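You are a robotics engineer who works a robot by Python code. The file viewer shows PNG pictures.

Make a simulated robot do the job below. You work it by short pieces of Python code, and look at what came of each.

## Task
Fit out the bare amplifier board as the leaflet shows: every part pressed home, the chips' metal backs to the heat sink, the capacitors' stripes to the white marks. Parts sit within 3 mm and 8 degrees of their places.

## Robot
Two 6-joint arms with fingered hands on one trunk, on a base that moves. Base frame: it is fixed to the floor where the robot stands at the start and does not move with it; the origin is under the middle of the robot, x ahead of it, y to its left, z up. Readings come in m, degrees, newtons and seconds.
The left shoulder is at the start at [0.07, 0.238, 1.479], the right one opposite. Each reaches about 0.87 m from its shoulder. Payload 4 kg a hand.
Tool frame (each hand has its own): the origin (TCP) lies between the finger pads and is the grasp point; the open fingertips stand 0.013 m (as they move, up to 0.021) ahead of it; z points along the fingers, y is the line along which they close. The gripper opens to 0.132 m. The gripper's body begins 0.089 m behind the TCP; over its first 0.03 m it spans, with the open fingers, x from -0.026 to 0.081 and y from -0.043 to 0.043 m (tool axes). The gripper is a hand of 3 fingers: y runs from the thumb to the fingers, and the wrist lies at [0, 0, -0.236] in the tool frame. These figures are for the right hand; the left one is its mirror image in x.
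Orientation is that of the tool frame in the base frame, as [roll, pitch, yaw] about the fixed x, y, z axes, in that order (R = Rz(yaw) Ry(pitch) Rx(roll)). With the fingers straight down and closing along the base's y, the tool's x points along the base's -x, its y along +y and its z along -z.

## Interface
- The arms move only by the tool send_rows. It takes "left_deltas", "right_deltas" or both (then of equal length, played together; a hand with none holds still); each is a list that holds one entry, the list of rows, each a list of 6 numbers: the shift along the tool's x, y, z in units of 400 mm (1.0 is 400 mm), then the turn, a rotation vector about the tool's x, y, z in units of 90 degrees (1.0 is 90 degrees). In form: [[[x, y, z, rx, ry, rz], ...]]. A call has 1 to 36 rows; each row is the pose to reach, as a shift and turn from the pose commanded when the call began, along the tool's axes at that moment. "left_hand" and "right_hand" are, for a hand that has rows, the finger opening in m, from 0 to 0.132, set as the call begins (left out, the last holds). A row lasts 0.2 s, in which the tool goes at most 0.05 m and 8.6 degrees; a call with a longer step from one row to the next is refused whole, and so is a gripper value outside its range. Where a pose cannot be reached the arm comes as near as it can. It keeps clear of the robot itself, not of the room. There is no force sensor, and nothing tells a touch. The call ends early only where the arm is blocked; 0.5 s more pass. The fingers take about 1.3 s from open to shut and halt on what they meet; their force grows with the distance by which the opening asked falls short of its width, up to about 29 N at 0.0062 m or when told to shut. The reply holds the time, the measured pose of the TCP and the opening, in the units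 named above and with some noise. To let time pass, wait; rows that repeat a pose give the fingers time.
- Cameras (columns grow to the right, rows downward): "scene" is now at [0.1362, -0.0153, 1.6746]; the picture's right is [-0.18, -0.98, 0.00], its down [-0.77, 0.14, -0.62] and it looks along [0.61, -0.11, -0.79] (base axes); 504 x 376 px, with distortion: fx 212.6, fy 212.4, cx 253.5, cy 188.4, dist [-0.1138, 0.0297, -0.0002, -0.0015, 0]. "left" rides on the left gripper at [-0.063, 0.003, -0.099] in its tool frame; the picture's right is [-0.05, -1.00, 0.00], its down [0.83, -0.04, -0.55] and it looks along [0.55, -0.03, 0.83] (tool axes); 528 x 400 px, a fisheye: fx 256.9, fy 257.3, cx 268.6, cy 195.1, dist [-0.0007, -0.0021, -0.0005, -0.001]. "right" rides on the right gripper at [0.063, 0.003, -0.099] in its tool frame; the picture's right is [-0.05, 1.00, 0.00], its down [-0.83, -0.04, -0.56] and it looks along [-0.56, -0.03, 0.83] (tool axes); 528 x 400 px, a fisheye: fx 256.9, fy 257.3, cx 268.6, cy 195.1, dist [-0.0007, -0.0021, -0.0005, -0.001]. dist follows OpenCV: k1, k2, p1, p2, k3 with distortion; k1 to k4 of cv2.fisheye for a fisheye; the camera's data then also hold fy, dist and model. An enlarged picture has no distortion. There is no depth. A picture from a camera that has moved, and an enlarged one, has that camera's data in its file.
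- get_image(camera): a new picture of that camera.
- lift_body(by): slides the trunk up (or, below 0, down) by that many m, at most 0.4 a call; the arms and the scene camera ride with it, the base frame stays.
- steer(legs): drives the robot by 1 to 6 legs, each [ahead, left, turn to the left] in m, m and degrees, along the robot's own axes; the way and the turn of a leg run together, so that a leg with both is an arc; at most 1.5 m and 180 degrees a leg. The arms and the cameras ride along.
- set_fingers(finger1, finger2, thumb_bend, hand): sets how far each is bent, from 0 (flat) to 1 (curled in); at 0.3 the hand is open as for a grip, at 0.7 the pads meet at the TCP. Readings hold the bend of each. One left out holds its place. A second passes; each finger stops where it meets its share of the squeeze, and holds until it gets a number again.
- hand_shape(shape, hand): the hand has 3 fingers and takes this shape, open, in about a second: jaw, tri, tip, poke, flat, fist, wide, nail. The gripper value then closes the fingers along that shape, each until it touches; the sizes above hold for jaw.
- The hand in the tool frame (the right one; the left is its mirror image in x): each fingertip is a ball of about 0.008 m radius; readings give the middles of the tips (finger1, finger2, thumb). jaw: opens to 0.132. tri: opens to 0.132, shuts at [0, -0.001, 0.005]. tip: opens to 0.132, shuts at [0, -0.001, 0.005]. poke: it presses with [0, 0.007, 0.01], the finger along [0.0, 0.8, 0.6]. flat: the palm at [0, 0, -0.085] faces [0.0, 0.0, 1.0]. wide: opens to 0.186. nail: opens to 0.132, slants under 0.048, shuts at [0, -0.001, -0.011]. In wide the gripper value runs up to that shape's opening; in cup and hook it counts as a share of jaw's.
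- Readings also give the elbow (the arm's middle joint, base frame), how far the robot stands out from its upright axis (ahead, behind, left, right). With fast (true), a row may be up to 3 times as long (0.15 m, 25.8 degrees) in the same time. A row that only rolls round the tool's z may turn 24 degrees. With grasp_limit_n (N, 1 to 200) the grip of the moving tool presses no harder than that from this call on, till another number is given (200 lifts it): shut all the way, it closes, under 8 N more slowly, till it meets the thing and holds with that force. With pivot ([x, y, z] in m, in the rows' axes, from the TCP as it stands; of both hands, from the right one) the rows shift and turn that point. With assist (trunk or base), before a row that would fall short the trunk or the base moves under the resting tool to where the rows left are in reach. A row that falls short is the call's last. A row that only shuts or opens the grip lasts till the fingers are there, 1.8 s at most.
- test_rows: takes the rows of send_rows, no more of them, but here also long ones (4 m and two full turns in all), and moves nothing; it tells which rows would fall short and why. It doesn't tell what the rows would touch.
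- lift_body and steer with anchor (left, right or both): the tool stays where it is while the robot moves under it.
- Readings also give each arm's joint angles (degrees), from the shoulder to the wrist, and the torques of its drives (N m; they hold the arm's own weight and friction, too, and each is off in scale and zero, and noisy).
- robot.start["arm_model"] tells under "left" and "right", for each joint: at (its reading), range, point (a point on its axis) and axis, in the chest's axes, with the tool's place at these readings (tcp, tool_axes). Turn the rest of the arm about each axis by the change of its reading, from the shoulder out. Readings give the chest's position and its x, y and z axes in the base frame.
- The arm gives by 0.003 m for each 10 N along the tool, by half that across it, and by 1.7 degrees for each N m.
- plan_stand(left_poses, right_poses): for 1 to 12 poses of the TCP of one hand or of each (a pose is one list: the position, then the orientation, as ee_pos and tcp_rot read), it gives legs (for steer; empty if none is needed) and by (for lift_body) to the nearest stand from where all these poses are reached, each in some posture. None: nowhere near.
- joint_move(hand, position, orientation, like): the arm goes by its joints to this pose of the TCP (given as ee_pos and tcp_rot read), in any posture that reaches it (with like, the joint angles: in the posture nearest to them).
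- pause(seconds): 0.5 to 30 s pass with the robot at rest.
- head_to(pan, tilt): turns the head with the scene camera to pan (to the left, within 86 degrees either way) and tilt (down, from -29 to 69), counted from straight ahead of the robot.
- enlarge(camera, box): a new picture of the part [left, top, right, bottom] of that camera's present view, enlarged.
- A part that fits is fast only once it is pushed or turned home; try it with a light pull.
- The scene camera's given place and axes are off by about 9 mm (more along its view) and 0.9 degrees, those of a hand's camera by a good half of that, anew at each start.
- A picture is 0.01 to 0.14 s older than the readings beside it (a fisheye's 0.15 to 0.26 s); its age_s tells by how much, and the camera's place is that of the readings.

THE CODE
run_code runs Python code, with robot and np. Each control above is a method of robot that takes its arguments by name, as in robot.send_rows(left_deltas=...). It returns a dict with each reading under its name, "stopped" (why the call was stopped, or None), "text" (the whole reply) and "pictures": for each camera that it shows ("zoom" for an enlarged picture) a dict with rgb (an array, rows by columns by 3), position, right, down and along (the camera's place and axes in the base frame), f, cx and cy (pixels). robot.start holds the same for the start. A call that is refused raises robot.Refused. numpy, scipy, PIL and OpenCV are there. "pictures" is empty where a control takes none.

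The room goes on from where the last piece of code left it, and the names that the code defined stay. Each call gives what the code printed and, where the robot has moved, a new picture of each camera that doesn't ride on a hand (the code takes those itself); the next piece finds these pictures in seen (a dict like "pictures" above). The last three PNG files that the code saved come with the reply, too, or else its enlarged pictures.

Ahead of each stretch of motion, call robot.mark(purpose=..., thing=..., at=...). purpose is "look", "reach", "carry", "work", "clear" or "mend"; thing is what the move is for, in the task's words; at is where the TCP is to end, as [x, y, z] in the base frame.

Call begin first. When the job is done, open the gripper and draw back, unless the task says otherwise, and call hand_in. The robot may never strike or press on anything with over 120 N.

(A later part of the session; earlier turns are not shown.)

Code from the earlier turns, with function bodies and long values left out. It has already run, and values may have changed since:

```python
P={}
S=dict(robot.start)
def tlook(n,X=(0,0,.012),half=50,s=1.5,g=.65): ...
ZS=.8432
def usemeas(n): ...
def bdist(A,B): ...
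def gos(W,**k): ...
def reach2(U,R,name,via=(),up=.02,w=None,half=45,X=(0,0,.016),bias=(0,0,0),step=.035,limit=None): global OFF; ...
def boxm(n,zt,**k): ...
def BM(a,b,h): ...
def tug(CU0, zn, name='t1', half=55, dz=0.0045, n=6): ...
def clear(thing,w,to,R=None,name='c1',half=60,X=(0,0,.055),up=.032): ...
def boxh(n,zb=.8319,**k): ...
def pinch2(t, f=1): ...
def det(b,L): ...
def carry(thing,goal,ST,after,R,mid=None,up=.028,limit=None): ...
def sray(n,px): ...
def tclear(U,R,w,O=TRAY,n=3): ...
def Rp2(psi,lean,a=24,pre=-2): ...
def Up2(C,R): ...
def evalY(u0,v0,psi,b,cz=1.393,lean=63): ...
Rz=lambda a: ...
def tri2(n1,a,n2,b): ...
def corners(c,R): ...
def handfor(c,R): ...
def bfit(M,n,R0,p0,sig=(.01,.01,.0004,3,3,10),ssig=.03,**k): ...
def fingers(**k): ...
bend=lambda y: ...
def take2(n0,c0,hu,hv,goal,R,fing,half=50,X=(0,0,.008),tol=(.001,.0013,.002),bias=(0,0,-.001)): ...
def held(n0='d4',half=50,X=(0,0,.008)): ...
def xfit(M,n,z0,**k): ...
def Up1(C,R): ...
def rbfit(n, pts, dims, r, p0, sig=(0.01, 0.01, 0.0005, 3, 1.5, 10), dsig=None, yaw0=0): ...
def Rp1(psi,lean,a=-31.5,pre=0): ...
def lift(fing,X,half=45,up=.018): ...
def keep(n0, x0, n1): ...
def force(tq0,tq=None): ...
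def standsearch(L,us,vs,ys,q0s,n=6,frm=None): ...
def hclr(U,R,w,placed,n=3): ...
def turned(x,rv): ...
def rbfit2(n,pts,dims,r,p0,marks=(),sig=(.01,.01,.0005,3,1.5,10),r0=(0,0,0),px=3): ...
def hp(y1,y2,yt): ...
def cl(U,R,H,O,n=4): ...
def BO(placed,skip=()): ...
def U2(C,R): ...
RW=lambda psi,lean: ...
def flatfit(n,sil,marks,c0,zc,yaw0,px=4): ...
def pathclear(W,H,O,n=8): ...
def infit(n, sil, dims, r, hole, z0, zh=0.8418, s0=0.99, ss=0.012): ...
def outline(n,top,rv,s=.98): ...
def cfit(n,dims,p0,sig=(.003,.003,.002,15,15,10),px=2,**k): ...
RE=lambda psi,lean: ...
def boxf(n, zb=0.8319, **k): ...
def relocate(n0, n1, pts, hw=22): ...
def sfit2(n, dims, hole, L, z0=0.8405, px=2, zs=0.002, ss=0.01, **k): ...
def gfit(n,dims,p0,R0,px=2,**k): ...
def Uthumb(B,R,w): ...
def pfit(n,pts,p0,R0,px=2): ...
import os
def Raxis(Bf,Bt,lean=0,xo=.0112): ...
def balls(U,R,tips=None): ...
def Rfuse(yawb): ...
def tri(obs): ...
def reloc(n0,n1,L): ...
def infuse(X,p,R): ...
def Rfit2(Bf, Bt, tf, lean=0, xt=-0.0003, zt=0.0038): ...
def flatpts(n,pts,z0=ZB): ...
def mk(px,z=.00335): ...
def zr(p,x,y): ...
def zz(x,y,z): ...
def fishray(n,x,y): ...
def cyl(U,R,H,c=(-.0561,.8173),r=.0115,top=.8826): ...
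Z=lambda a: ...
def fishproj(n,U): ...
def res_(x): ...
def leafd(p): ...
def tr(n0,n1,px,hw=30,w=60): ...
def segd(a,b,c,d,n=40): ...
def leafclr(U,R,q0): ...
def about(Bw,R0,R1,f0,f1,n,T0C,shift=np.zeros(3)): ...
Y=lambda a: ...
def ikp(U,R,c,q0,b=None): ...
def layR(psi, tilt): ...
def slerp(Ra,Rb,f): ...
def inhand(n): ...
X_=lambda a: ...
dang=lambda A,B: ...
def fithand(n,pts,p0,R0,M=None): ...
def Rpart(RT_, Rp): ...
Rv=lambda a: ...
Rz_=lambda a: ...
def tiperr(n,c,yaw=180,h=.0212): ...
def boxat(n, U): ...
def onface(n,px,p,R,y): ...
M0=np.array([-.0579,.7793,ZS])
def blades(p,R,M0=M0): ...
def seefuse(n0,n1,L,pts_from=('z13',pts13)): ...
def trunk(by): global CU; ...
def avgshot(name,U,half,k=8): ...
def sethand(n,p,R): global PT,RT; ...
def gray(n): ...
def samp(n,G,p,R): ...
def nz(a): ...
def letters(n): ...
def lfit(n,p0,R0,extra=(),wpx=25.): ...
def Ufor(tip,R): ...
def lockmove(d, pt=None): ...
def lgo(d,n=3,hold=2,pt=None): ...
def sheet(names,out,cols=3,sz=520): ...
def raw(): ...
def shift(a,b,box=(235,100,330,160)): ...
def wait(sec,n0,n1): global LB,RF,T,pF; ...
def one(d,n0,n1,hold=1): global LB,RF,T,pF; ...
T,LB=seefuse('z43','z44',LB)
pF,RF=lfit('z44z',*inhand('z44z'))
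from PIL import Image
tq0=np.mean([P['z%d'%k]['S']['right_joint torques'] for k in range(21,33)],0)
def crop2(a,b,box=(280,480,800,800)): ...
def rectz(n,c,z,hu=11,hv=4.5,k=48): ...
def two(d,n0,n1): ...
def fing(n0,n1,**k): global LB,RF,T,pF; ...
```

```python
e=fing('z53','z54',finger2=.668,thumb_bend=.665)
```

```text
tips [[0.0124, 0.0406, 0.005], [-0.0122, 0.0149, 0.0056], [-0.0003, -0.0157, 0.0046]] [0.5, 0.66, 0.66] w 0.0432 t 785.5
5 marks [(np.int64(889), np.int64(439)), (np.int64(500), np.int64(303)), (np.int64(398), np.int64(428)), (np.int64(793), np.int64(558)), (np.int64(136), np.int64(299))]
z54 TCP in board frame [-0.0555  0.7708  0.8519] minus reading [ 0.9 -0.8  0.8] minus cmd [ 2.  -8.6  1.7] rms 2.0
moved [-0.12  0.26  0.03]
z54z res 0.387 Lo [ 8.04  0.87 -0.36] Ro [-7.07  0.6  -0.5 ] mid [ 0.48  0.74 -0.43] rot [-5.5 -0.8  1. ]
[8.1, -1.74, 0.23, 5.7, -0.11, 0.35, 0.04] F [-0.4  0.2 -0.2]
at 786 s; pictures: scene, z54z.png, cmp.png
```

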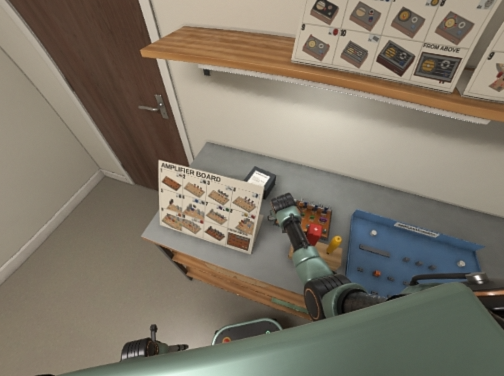

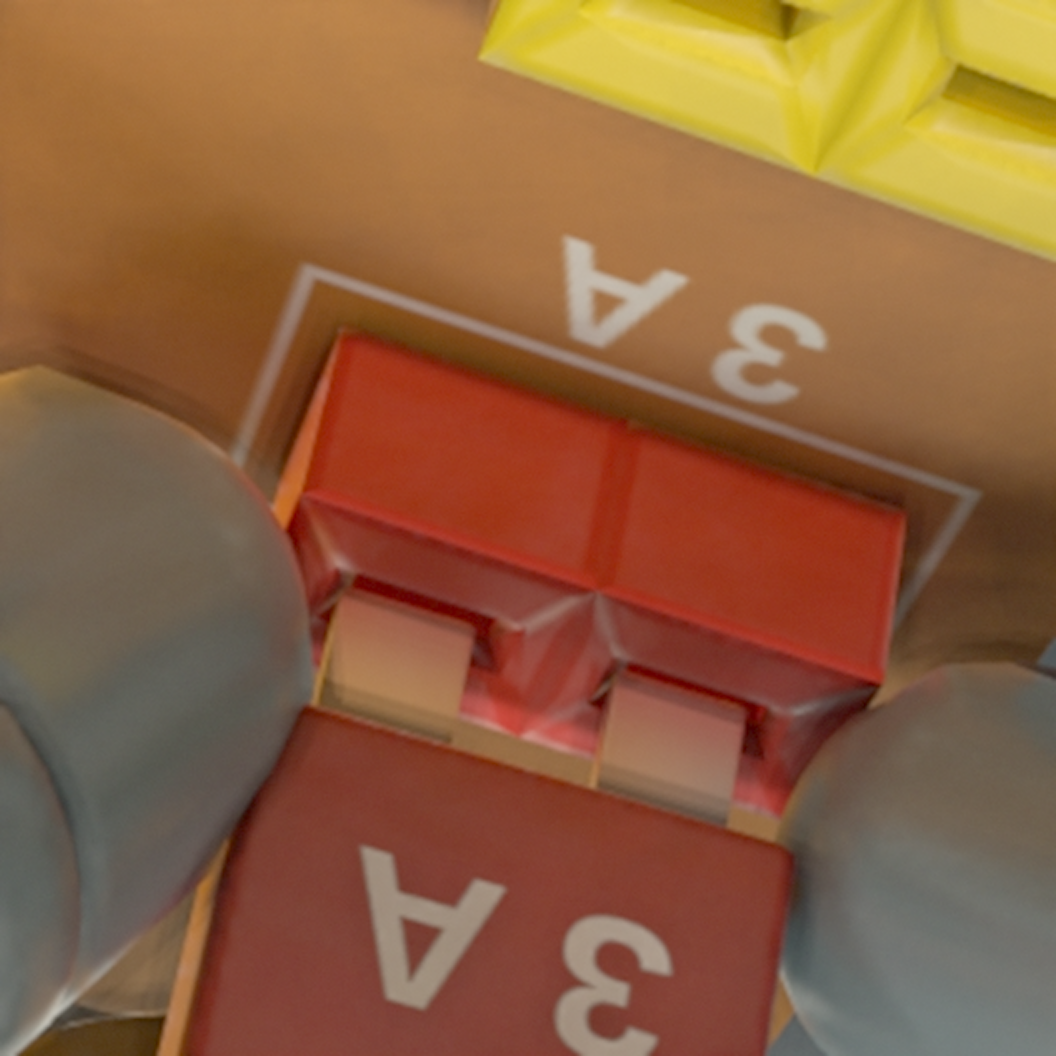

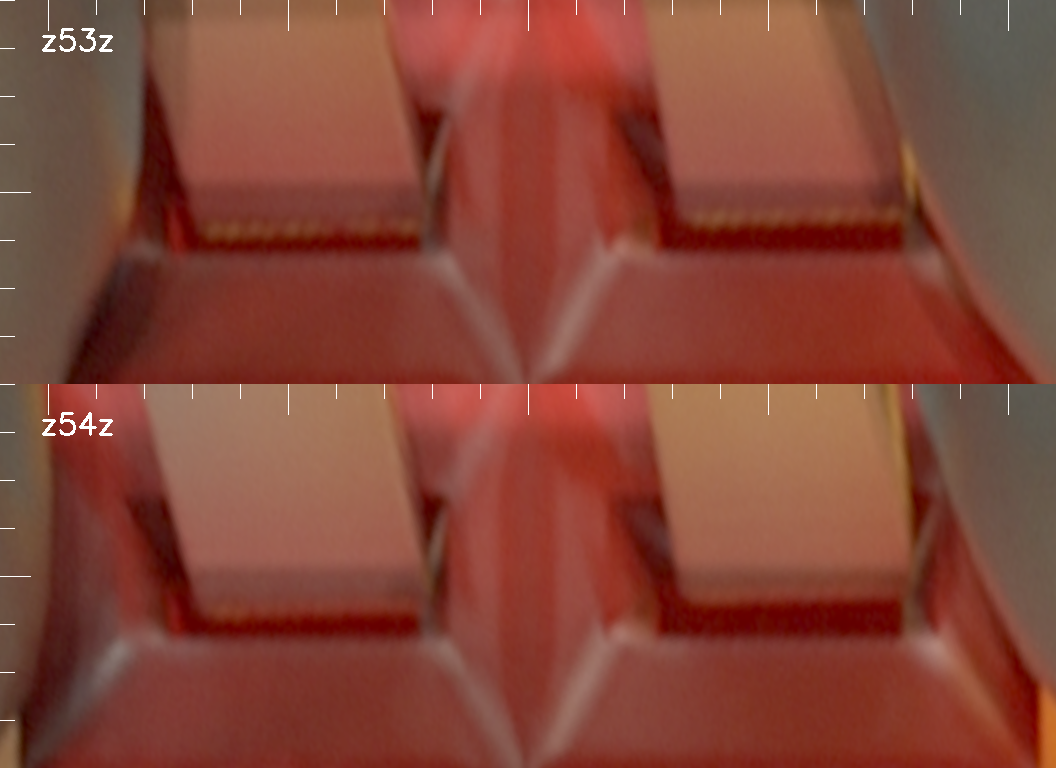

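```python
T,LB=seefuse('z54','z55',LB)
pF,RF=lfit('z55z',*inhand('z55z'));e=blades(pF,RF)
```

```text
5 marks [(np.int64(889), np.int64(439)), (np.int64(500), np.int64(303)), (np.int64(398), np.int64(428)), (np.int64(793), np.int64(558)), (np.int64(136), np.int64(299))]
z55 TCP in board frame [-0.0555  0.7708  0.8519] minus reading [ 0.9 -0.8  0.8] minus cmd [ 2.  -8.6  1.7] rms 2.0
z55z res 0.387 Lo [ 8.05  0.87 -0.35] Ro [-7.07  0.59 -0.5 ] mid [ 0.49  0.73 -0.43] rot [-5.6 -0.8  1. ]
at 786 s; pictures: z55.png, z55z.png
```

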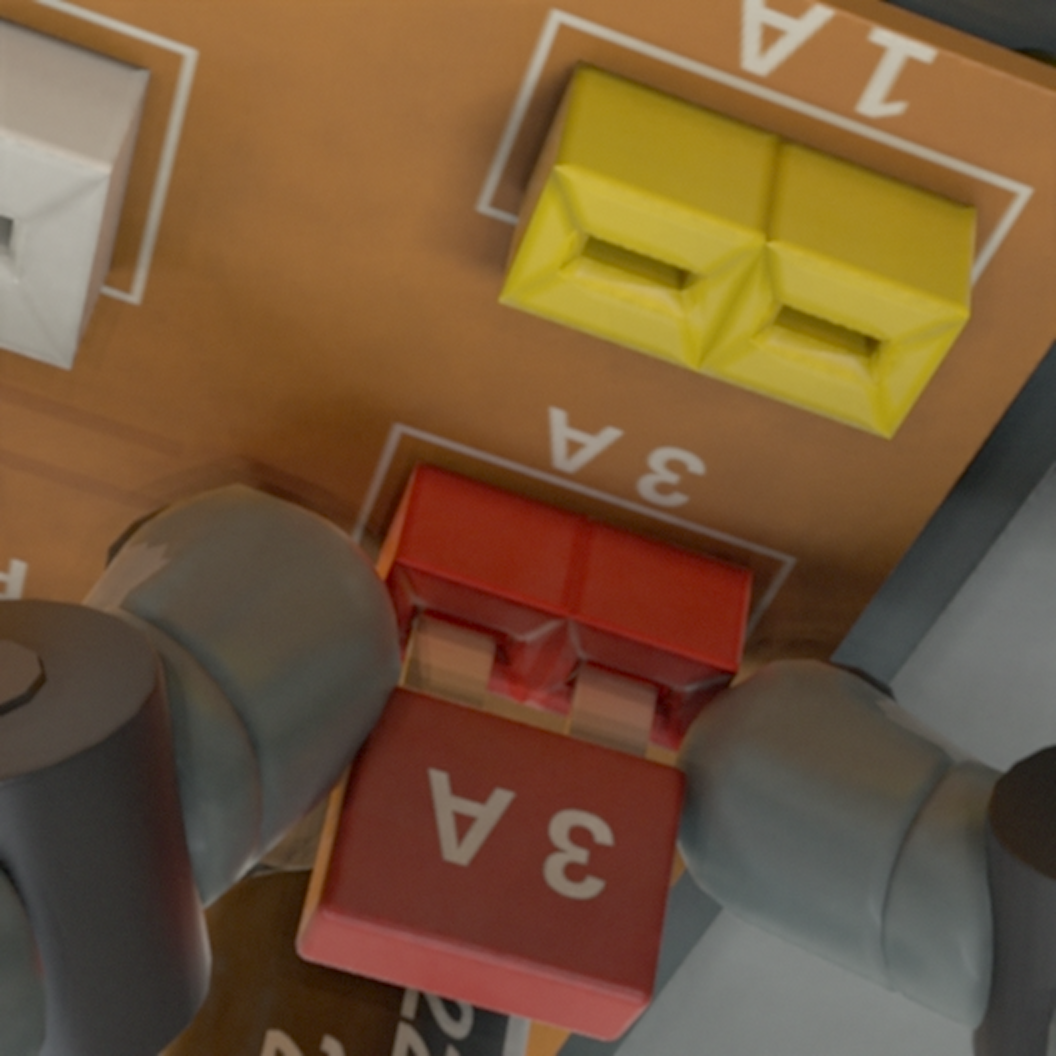

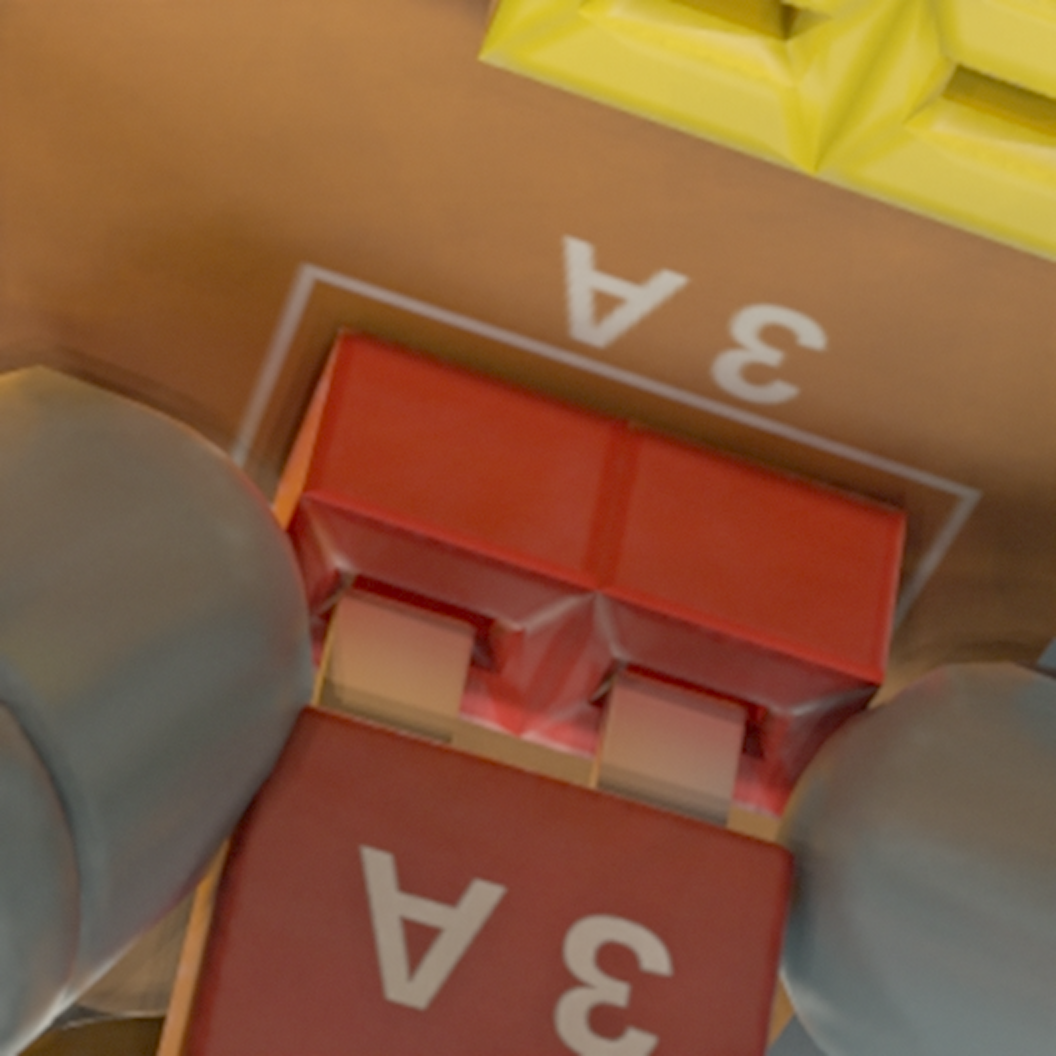

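```python
e=wait(.5,'z55','z56');Image.fromarray(np.vstack([rectz(n+'z',M0,ZS,hv=4) for n in('z55','z56')])).save('cmp.png');print(S['right_bend'])
```

```text
cmd [-0.0575  0.7794  0.8502] meas-cmd mm [-0.2 -7.5  1.3] ang [-66.29  20.48  12.85] w 0.0432 q [13.1, -6.1, 0.0, 68.5, -20.0, -63.1, -76.1] t 786.0
5 marks [(np.int64(889), np.int64(437)), (np.int64(500), np.int64(302)), (np.int64(398), np.int64(427)), (np.int64(793), np.int64(557)), (np.int64(136), np.int64(297))]
z56 TCP in board frame [-0.0555  0.7709  0.8519] minus reading [ 0.9 -0.8  0.8] minus cmd [ 2.  -8.6  1.7] rms 2.0
moved [-0.02  0.05  0.05]
Lo [ 8.02  0.92 -0.3 ] Ro [-7.1   0.64 -0.44] mid [ 0.46  0.78 -0.37] rot [-5.5 -0.8  1. ]
z56z res 0.373 Lo [ 8.01  1.04 -0.41] Ro [-7.1   0.73 -0.65] mid [ 0.46  0.88 -0.53] rot [-5.5 -1.2  1.1]
[[0.0124, 0.0406, 0.005], [-0.0122, 0.0149, 0.0056], [0.0001, -0.0162, 0.0032]] [7.99, -1.69, 0.28, 5.66, -0.1, 0.4, 0.04]
[0.5, 0.66, 0.65]
at 786 s; pictures: scene, z56.png, z56z.png, cmp.png
```

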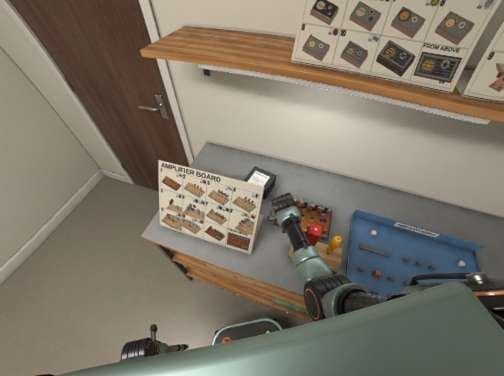

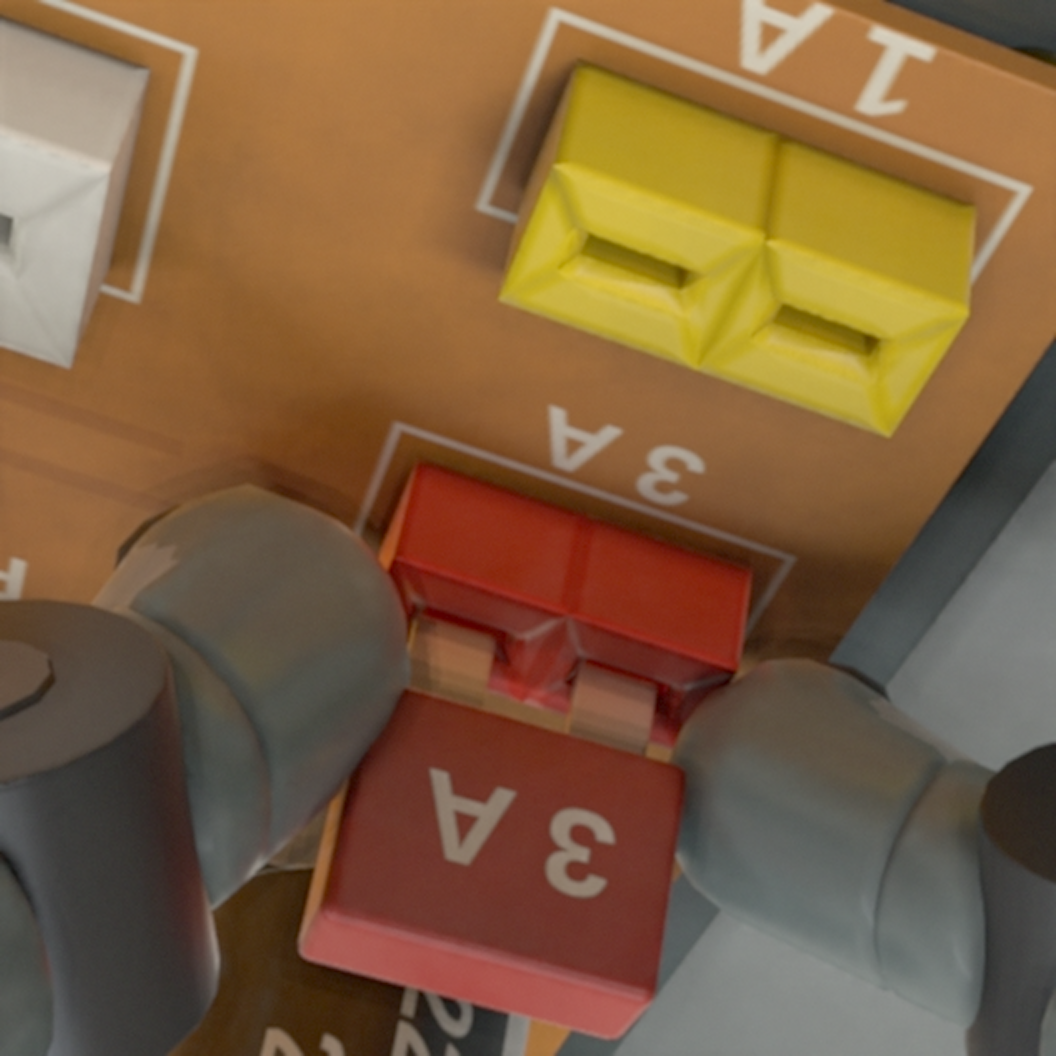

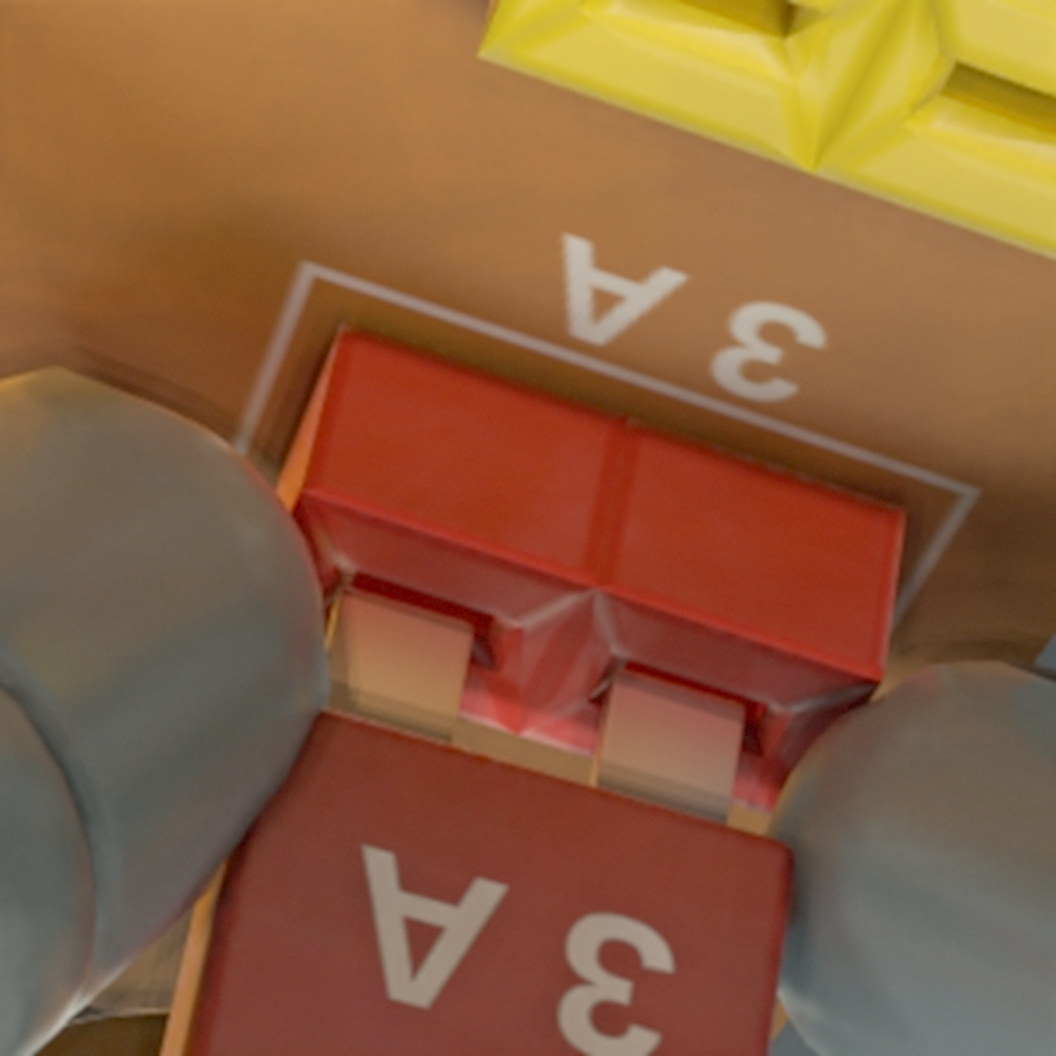

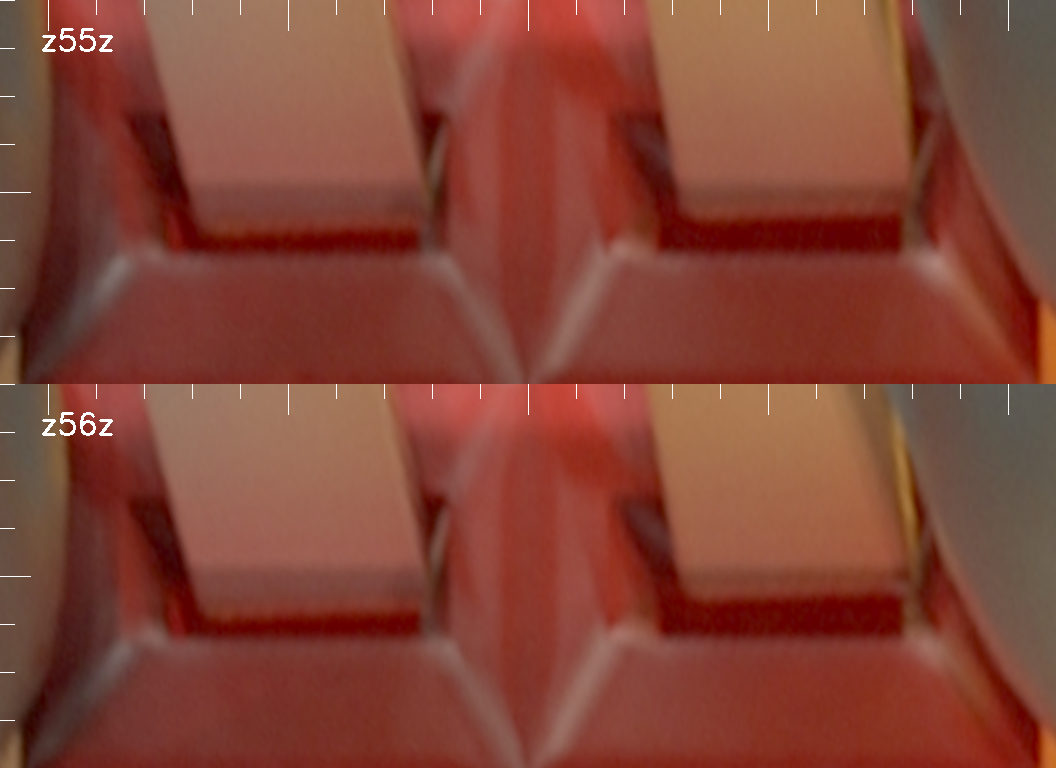

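```python
e=fing('z56','z57',finger2=.661)
```

```text
tips [[0.0124, 0.0406, 0.005], [-0.0122, 0.0149, 0.0056], [0.0, -0.0144, 0.0049]] [0.5, 0.66, 0.67] w 0.0425 t 787.3
5 marks [(np.int64(891), np.int64(439)), (np.int64(502), np.int64(304)), (np.int64(400), np.int64(429)), (np.int64(795), np.int64(559)), (np.int64(139), np.int64(299))]
z57 TCP in board frame [-0.0553  0.7708  0.8519] minus reading [ 0.9 -0.9  0.7] minus cmd [ 2.2 -8.7  1.7] rms 2.0
moved [ 0.16 -0.11  0.03]
z57z res 0.375 Lo [ 8.04  0.87 -0.01] Ro [-7.07  0.61 -0.25] mid [ 0.49  0.74 -0.13] rot [-3.8 -1.1  0.9]
[7.9, -1.53, 0.18, 5.73, -0.04, 0.37, 0.04] F [-0.   0.1 -0.2]
at 787 s; pictures: scene, z57z.png, cmp.png
```

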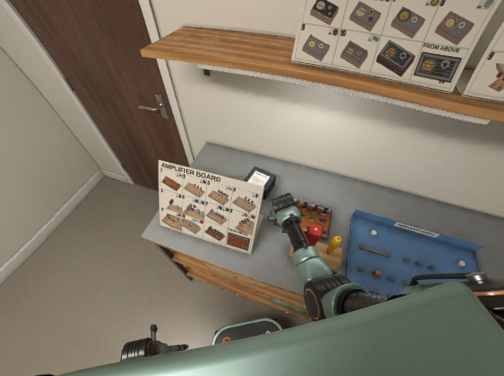

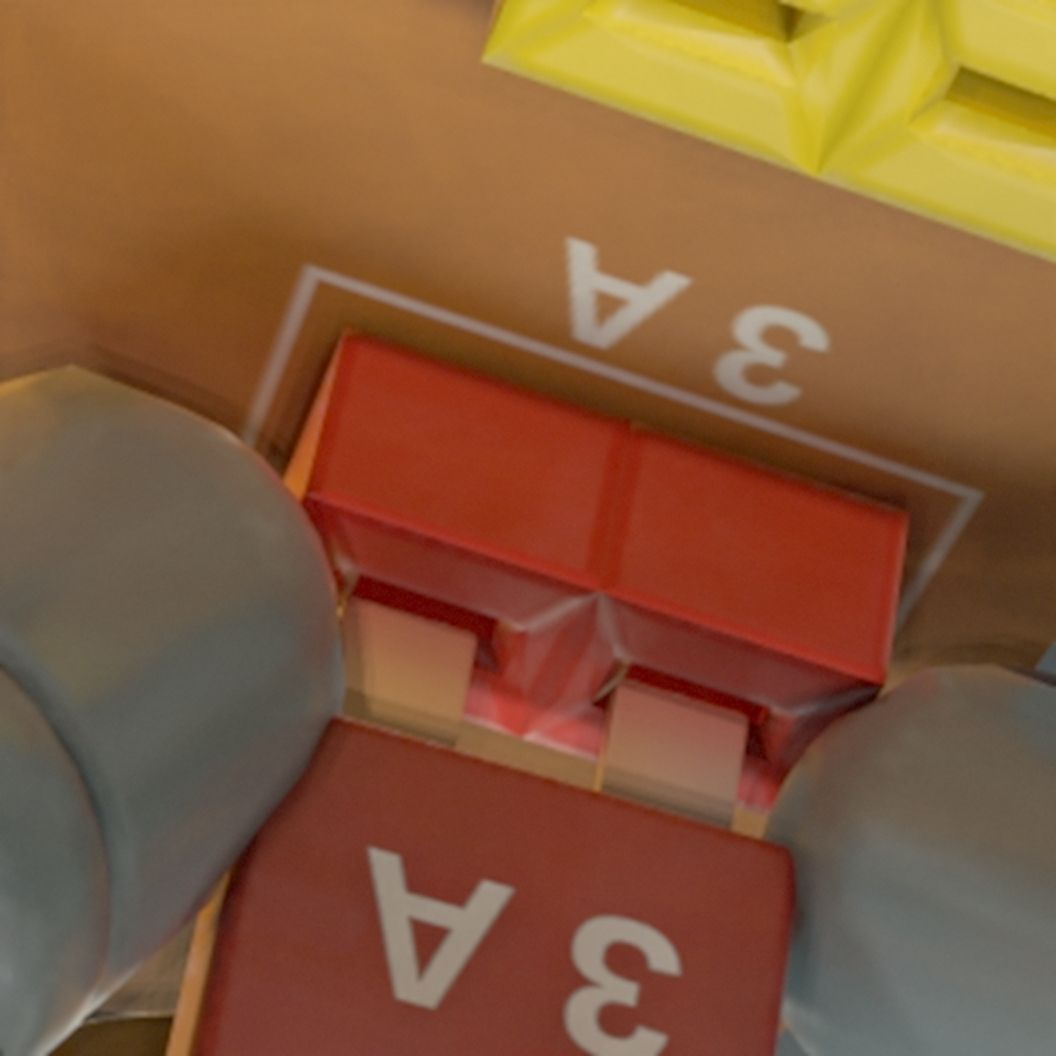

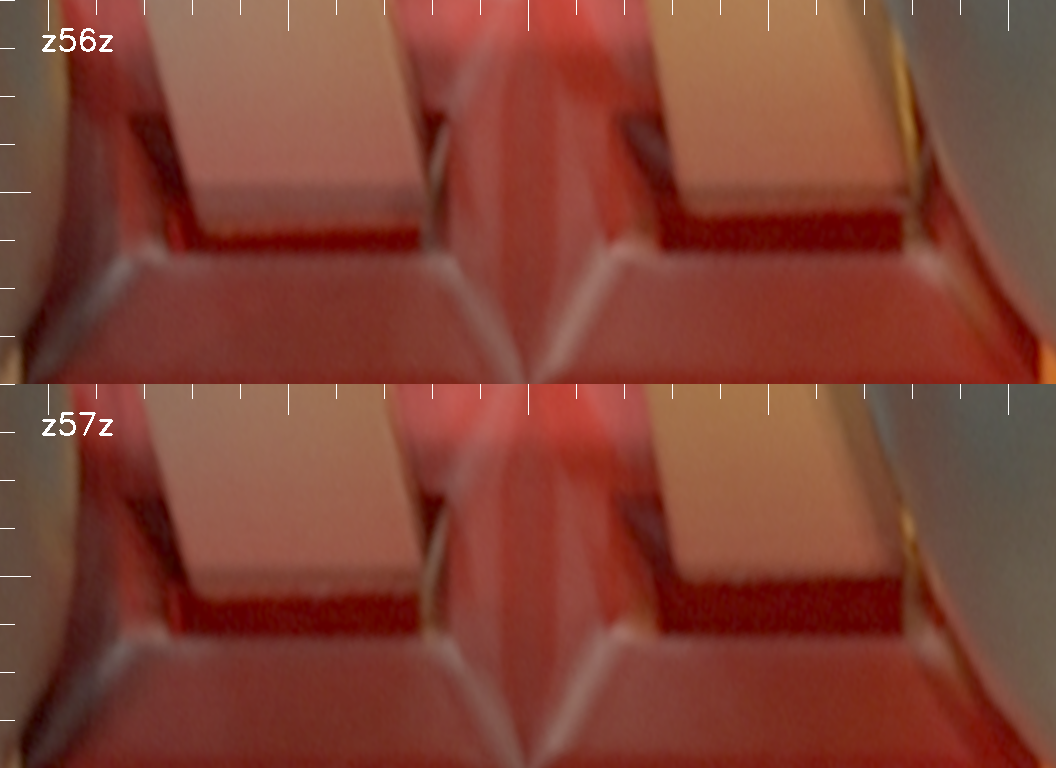

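```python
e=fing('z57','z58',finger2=.654)
```

```text
tips [[0.0124, 0.0406, 0.005], [-0.0122, 0.0149, 0.0056], [-0.0002, -0.015, 0.0041]] [0.5, 0.66, 0.66] w 0.0423 t 788.6
5 marks [(np.int64(887), np.int64(438)), (np.int64(497), np.int64(303)), (np.int64(396), np.int64(428)), (np.int64(792), np.int64(558)), (np.int64(135), np.int64(298))]
z58 TCP in board frame [-0.0556  0.7708  0.8519] minus reading [ 0.6 -0.9  0.8] minus cmd [ 1.9 -8.6  1.7] rms 2.1
moved [-0.24  0.04 -0.07]
z58z res 0.414 Lo [8.09 0.7  0.21] Ro [-7.02  0.46 -0.03] mid [0.54 0.58 0.09] rot [-4.8 -1.2  0.9]
[7.92, -1.37, 0.28, 5.78, -0.01, 0.4, 0.04] F [ 0.1  0.3 -0.2]
at 789 s; pictures: scene, z58z.png, cmp.png
```

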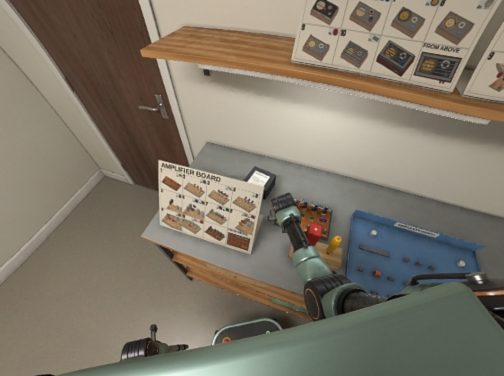

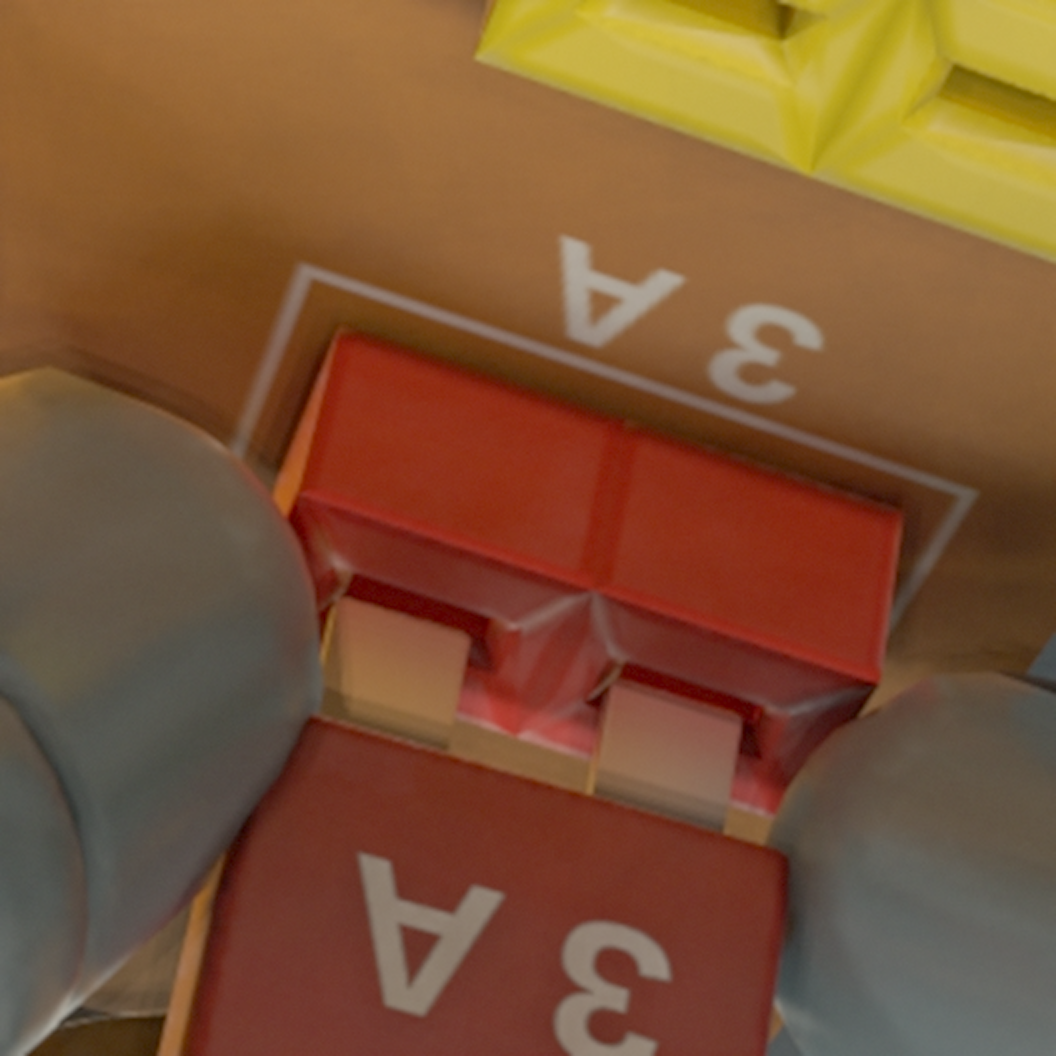

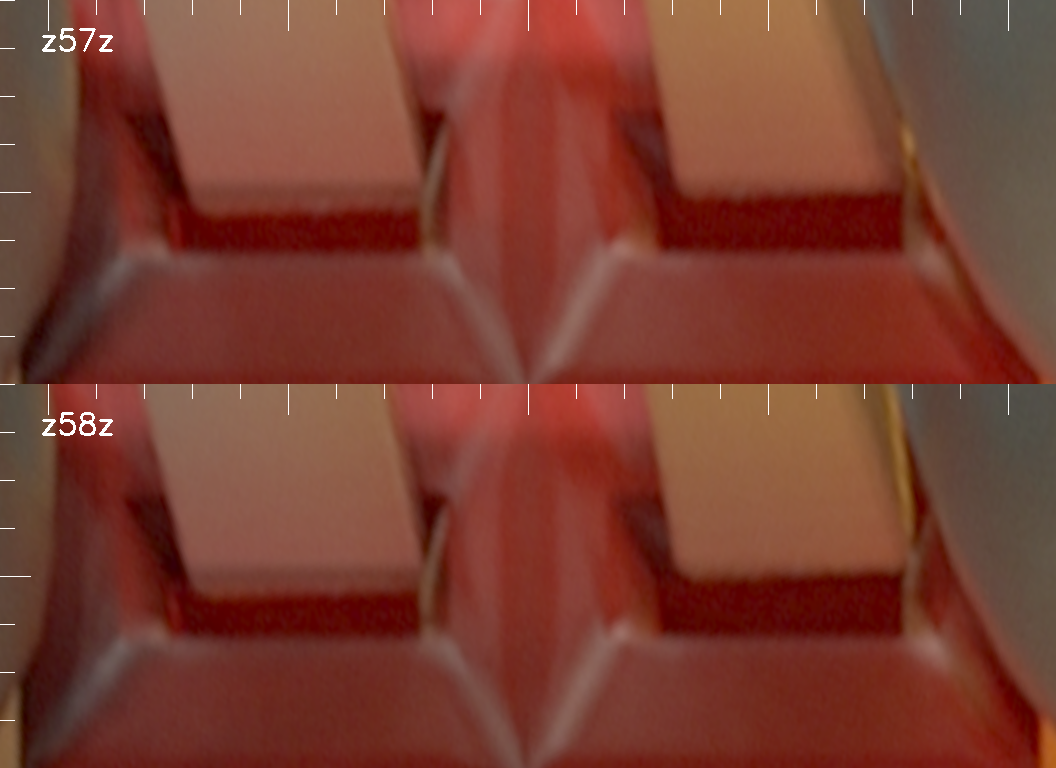

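```python
for k in range(21,59):
    n='z%d'%k
    if n in P and 'T' in P[n]: print(n,((P[n]['T']-P[n]['CU'])*1000).round(1),((P[n]['CU']-M0)*1000).round(1),P[n]['S']['right_joint torques'][1],P[n]['S']['right_joint torques'][5])
def seefuse(n0,n1,L):
    tlook(n1,X=(0,0,.016),half=55,s=2);usemeas(n1);T,L1=reloc(n0,n1,L)
    m=n1+'z';tlook(m,X=(-.003,0,.008),half=33,s=2,g=.6);usemeas(m);P[m]['T']=T.copy();P[m]['CR']=P[n1]['CR']
    return T,L1
T,LB=seefuse('z58','z59',LB);pF,RF=lfit('z59z',*inhand('z59z'));e=blades(pF,RF);sethand('z59z',pF,RF);os.remove('z59.png')
```

```text
z21 [ 2.2 -8.1  2.3] [-0.1 -3.1 18.3] -2.07 0.43
z22 [ 1.4 -8.1  2.2] [-0.3 -2.3 18.3] -1.04 0.3
z23 [ 2.3 -7.8  2.3] [-0.3 -2.3 16.8] -1.11 0.36
z24 [ 1.4 -7.6  2. ] [-0.3 -2.4 12.8] -2.08 0.26
z25 [ 2.5 -8.2  2.4] [-0.3 -2.4 16. ] -1.66 0.34
z26 [ 3.1 -8.9  3.4] [-0.8 -0.4 14.1] -1.04 0.32
z27 [ 2.2 -7.6  3.4] [-0.8 -0.6 12.9] -2.06 0.39
z28 [ 1.8 -7.3  3. ] [-0.8 -0.9 10.8] -2.14 0.35
z29 [ 1.9 -7.8  2.8] [-0.5 -2.7 11.1] -1.56 0.29
z30 [ 1.9 -8.   3.1] [-0.5 -3.6 11.6] -1.96 0.35
z31 [ 1.5 -8.2  2.8] [-0.4 -3.6 10. ] -1.31 0.34
z32 [ 1.2 -8.4  2.3] [-0.4 -1.5 10.1] -0.94 0.28
z33 [ 2.  -8.5  2.7] [ 0.7 -0.4  9.8] -0.53 0.03
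z34 [ 1.8 -8.6  2.8] [ 0.7 -0.4  9.8] -0.53 0.03
z35 [ 2.7 -8.   2.3] [-0.8 -0.3  9.2] -2.28 0.26
z36 [ 2.6 -7.2  2.3] [-1.2 -1.5  9.2] -2.46 0.34
z37 [ 2.6 -7.1  2.5] [-1.3 -1.9  9.1] -2.62 0.43
z38 [ 1.5 -7.6  2.6] [-2.  -1.7  8.6] -3.1 0.47
z39 [ 1.  -7.9  2.7] [-1.5 -1.7  8.7] -2.88 0.51
z40 [ 0.9 -7.9  2.7] [-1.5 -1.7  8.7] -2.67 0.5
z41 [ 0.4 -7.7  2.7] [-0.8 -1.7  8.4] -1.54 0.29
z42 [-0.1 -7.8  2.6] [-0.1 -1.8  8.3] -1.29 0.14
z43 [-0.  -9.1  2.2] [ 0.6 -0.6  8.5] -0.43 0.09
z44 [-0.  -9.1  2.2] [ 0.6 -0.6  8.5] -0.43 0.09
z45 [-0.4 -7.7  2.3] [ 1.1 -0.6  8.3] -0.03 0.05
z46 [-0.1 -7.3  2. ] [ 1.8 -0.8  8.3] -0.4 -0.07
z47 [ 0.2 -7.7  2.3] [ 1.8 -1.8  7.7] -0.42 -0.51
z48 [ 0.5 -8.3  2.4] [ 1.6 -1.5  6.9] -0.35 -0.3
z49 [ 0.8 -8.3  2.2] [ 1.  -1.5  6.9] -0.08 -0.39
z50 [ 1.8 -8.3  2.3] [ 0.4 -1.5  7.1] -0.54 -0.33
z51 [ 1.8 -8.4  2.2] [ 0.4 -1.5  7.1] -0.75 -0.25
z52 [ 2.2 -8.5  1.6] [ 0.4 -1.5  7.1] -1.51 0.05
z53 [ 2.2 -8.9  1.6] [0.4 0.1 7. ] -1.11 0.46
z54 [ 2.  -8.6  1.7] [0.4 0.1 7. ] -1.74 0.35
z55 [ 2.  -8.6  1.7] [0.4 0.1 7. ] -1.74 0.35
z56 [ 2.  -8.6  1.7] [0.4 0.1 7. ] -1.69 0.4
z57 [ 2.2 -8.7  1.7] [0.4 0.1 7. ] -1.53 0.37
z58 [ 1.9 -8.6  1.7] [0.4 0.1 7. ] -1.37 0.4
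5 marks [(np.int64(887), np.int64(438)), (np.int64(497), np.int64(303)), (np.int64(396), np.int64(428)), (np.int64(792), np.int64(558)), (np.int64(135), np.int64(298))]
z59 TCP in board frame [-0.0556  0.7708  0.8519] minus reading [ 0.6 -0.9  0.8] minus cmd [ 1.9 -8.6  1.7] rms 2.1
z59z res 0.114 Lo [ 7.91  1.21 -0.27] Ro [-7.2   0.84 -0.46] mid [ 0.35  1.02 -0.37] rot [-5.5 -1.   1.4]
at 789 s; pictures: z59z.png
```

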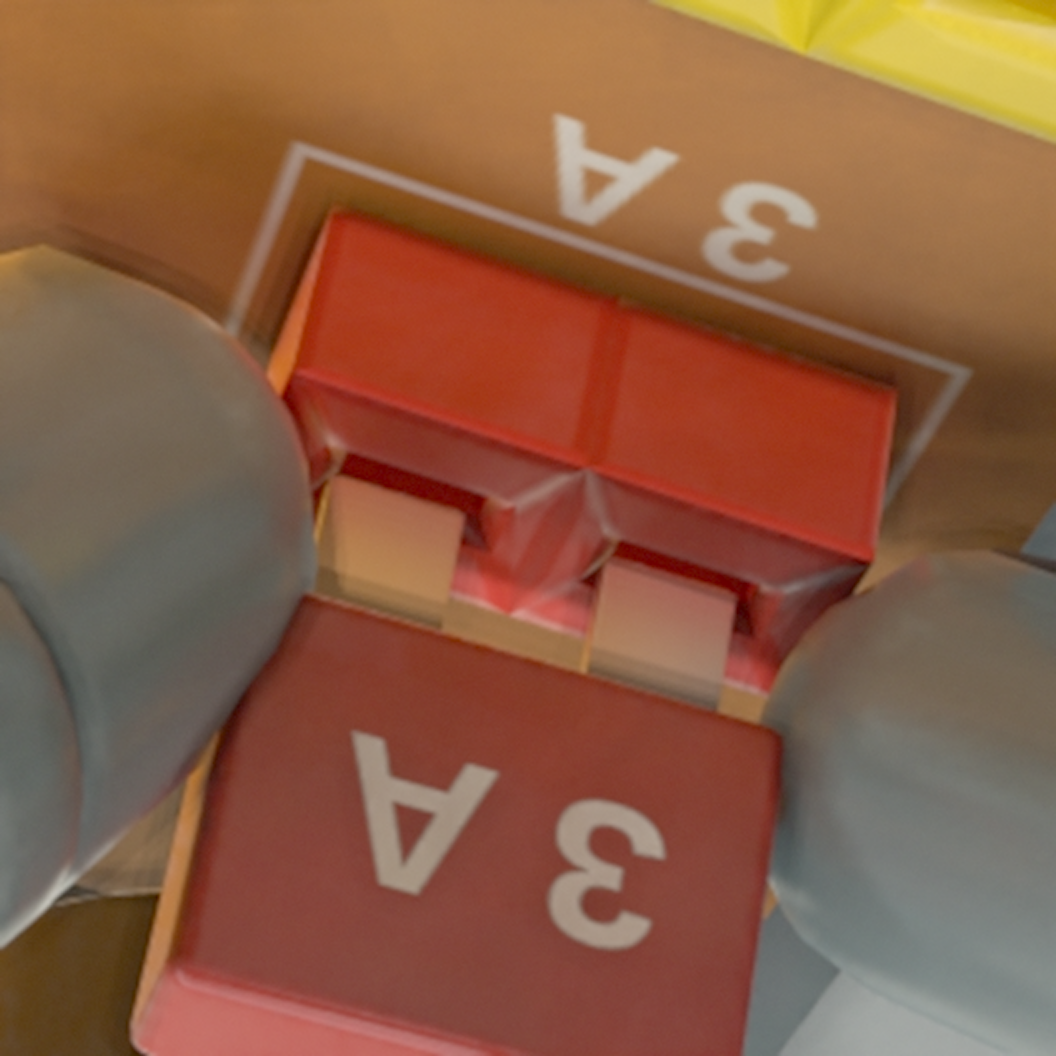

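```python
e=two([-.45,-.7,-.5],'z59','z60')
```

```text
cmd [-0.058   0.7787  0.8497] meas-cmd mm [ 0.8 -6.9  1.5] ang [-66.36  20.51  12.87] w 0.0437 q [13.1, -6.1, 0.0, 68.4, -20.1, -63.0, -76.0] t 789.5
5 marks [(np.int64(873), np.int64(444)), (np.int64(483), np.int64(310)), (np.int64(383), np.int64(433)), (np.int64(780), np.int64(563)), (np.int64(122), np.int64(304))]
z60 TCP in board frame [-0.0561  0.7704  0.8515] minus reading [-0.3 -1.2  0.7] minus cmd [ 1.8 -8.3  1.8] rms 2.2
moved [-0.57 -0.4  -0.34]
Lo [ 7.35  0.81 -0.61] Ro [-7.77  0.45 -0.79] mid [-0.21  0.63 -0.7 ] rot [-5.4 -0.9  1.3]
z60z res 0.108 Lo [7.91 1.   0.14] Ro [-7.19  0.7  -0.47] mid [ 0.36  0.85 -0.16] rot [-3.6 -2.6  1.1]
[7.78, -1.81, 0.22, 5.8, -0.09, 0.26, 0.02] [[16.2, 3.2, -14.7], [-16.1, 3.5, -14.0]]
F [ 0.1 -0.9  0.8] [0.5, 0.66, 0.66]
at 789 s; pictures: scene, z60z.png, cmp.png
```

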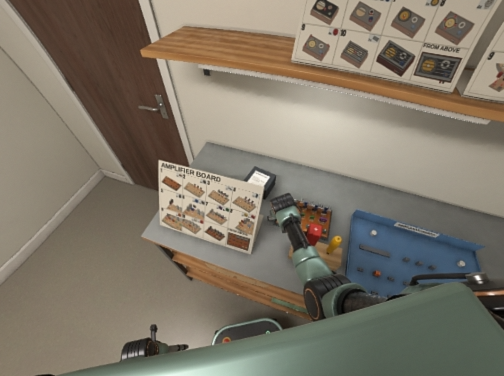

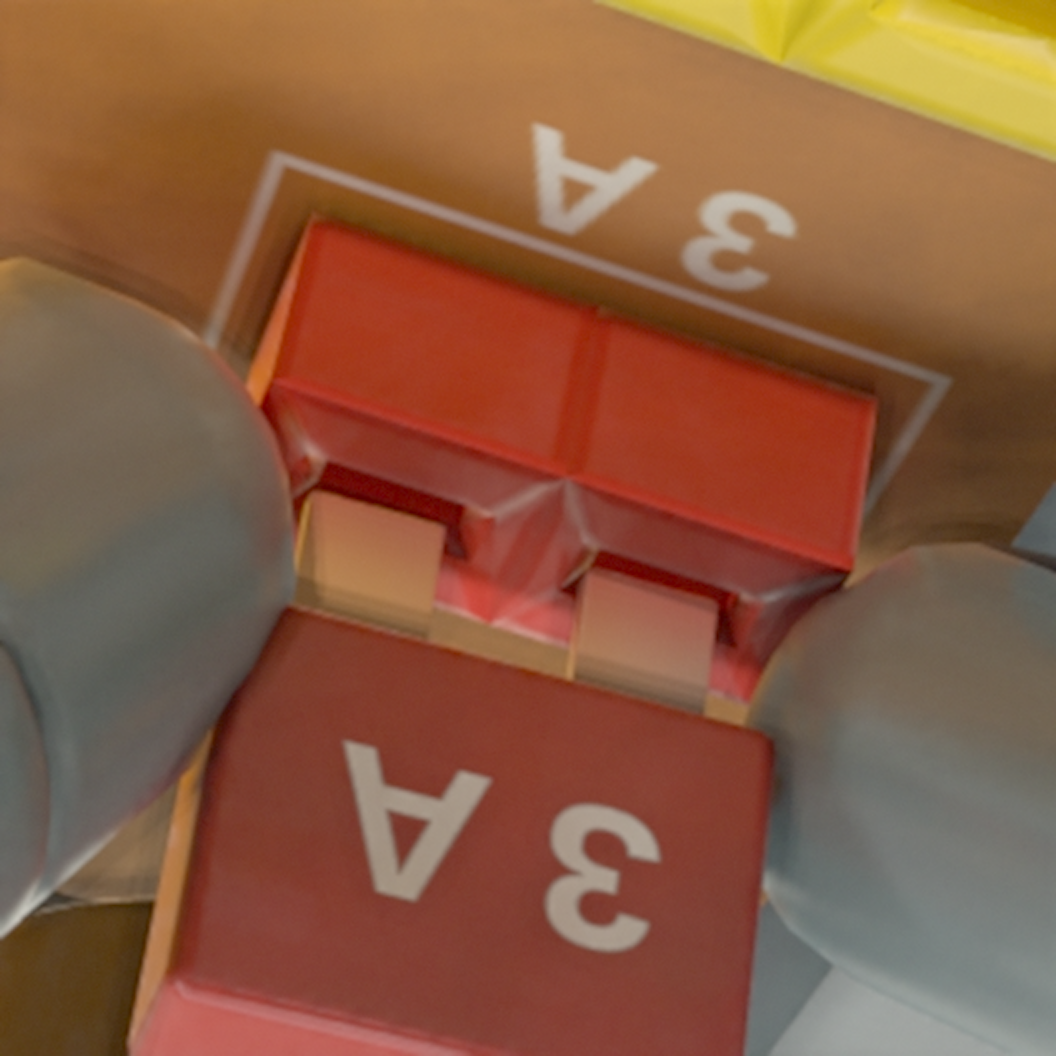

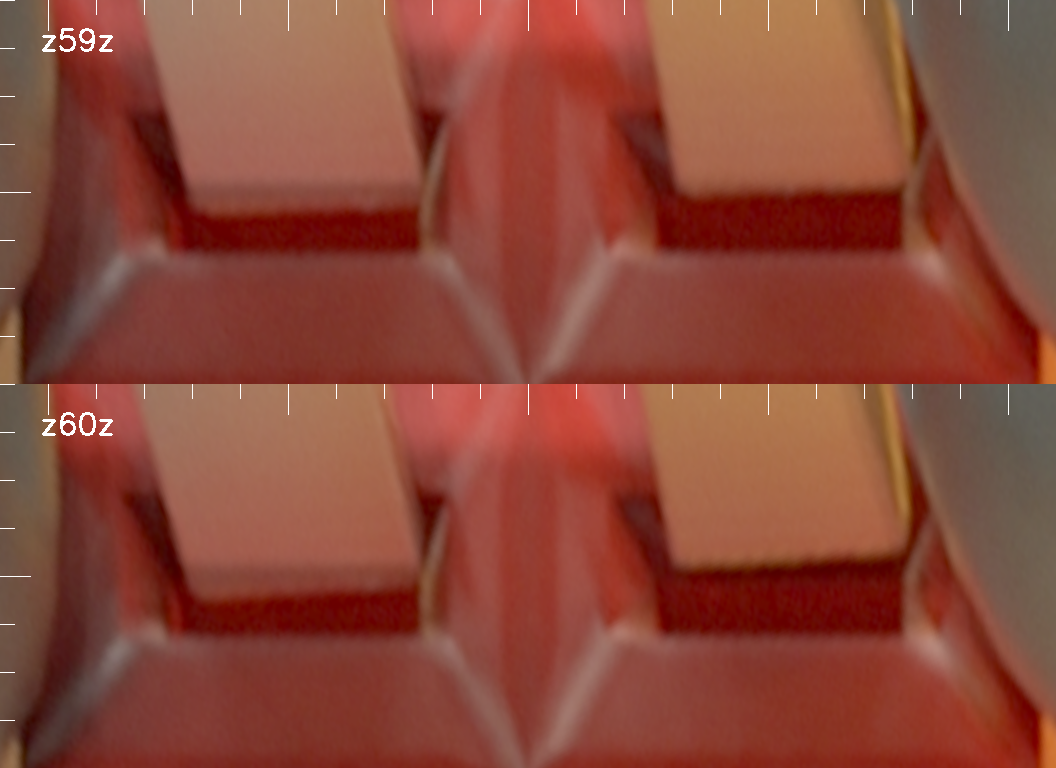

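```python
fingers(finger2=.63,thumb_bend=.62)
T,LB=seefuse('z60','z61',LB)
```

```text
tips [[0.0124, 0.0406, 0.005], [-0.0123, 0.0186, 0.0049], [-0.0005, -0.0222, 0.0043]] [0.5, 0.63, 0.62] w 0.0487 t 790.4
5 marks [(np.int64(874), np.int64(447)), (np.int64(484), np.int64(313)), (np.int64(384), np.int64(436)), (np.int64(781), np.int64(566)), (np.int64(123), np.int64(307))]
z61 TCP in board frame [-0.056   0.7704  0.8514] minus reading [-0.2 -1.2  0.6] minus cmd [ 1.9 -8.4  1.7] rms 2.1
at 790 s; pictures: scene, z61.png, z61z.png
```

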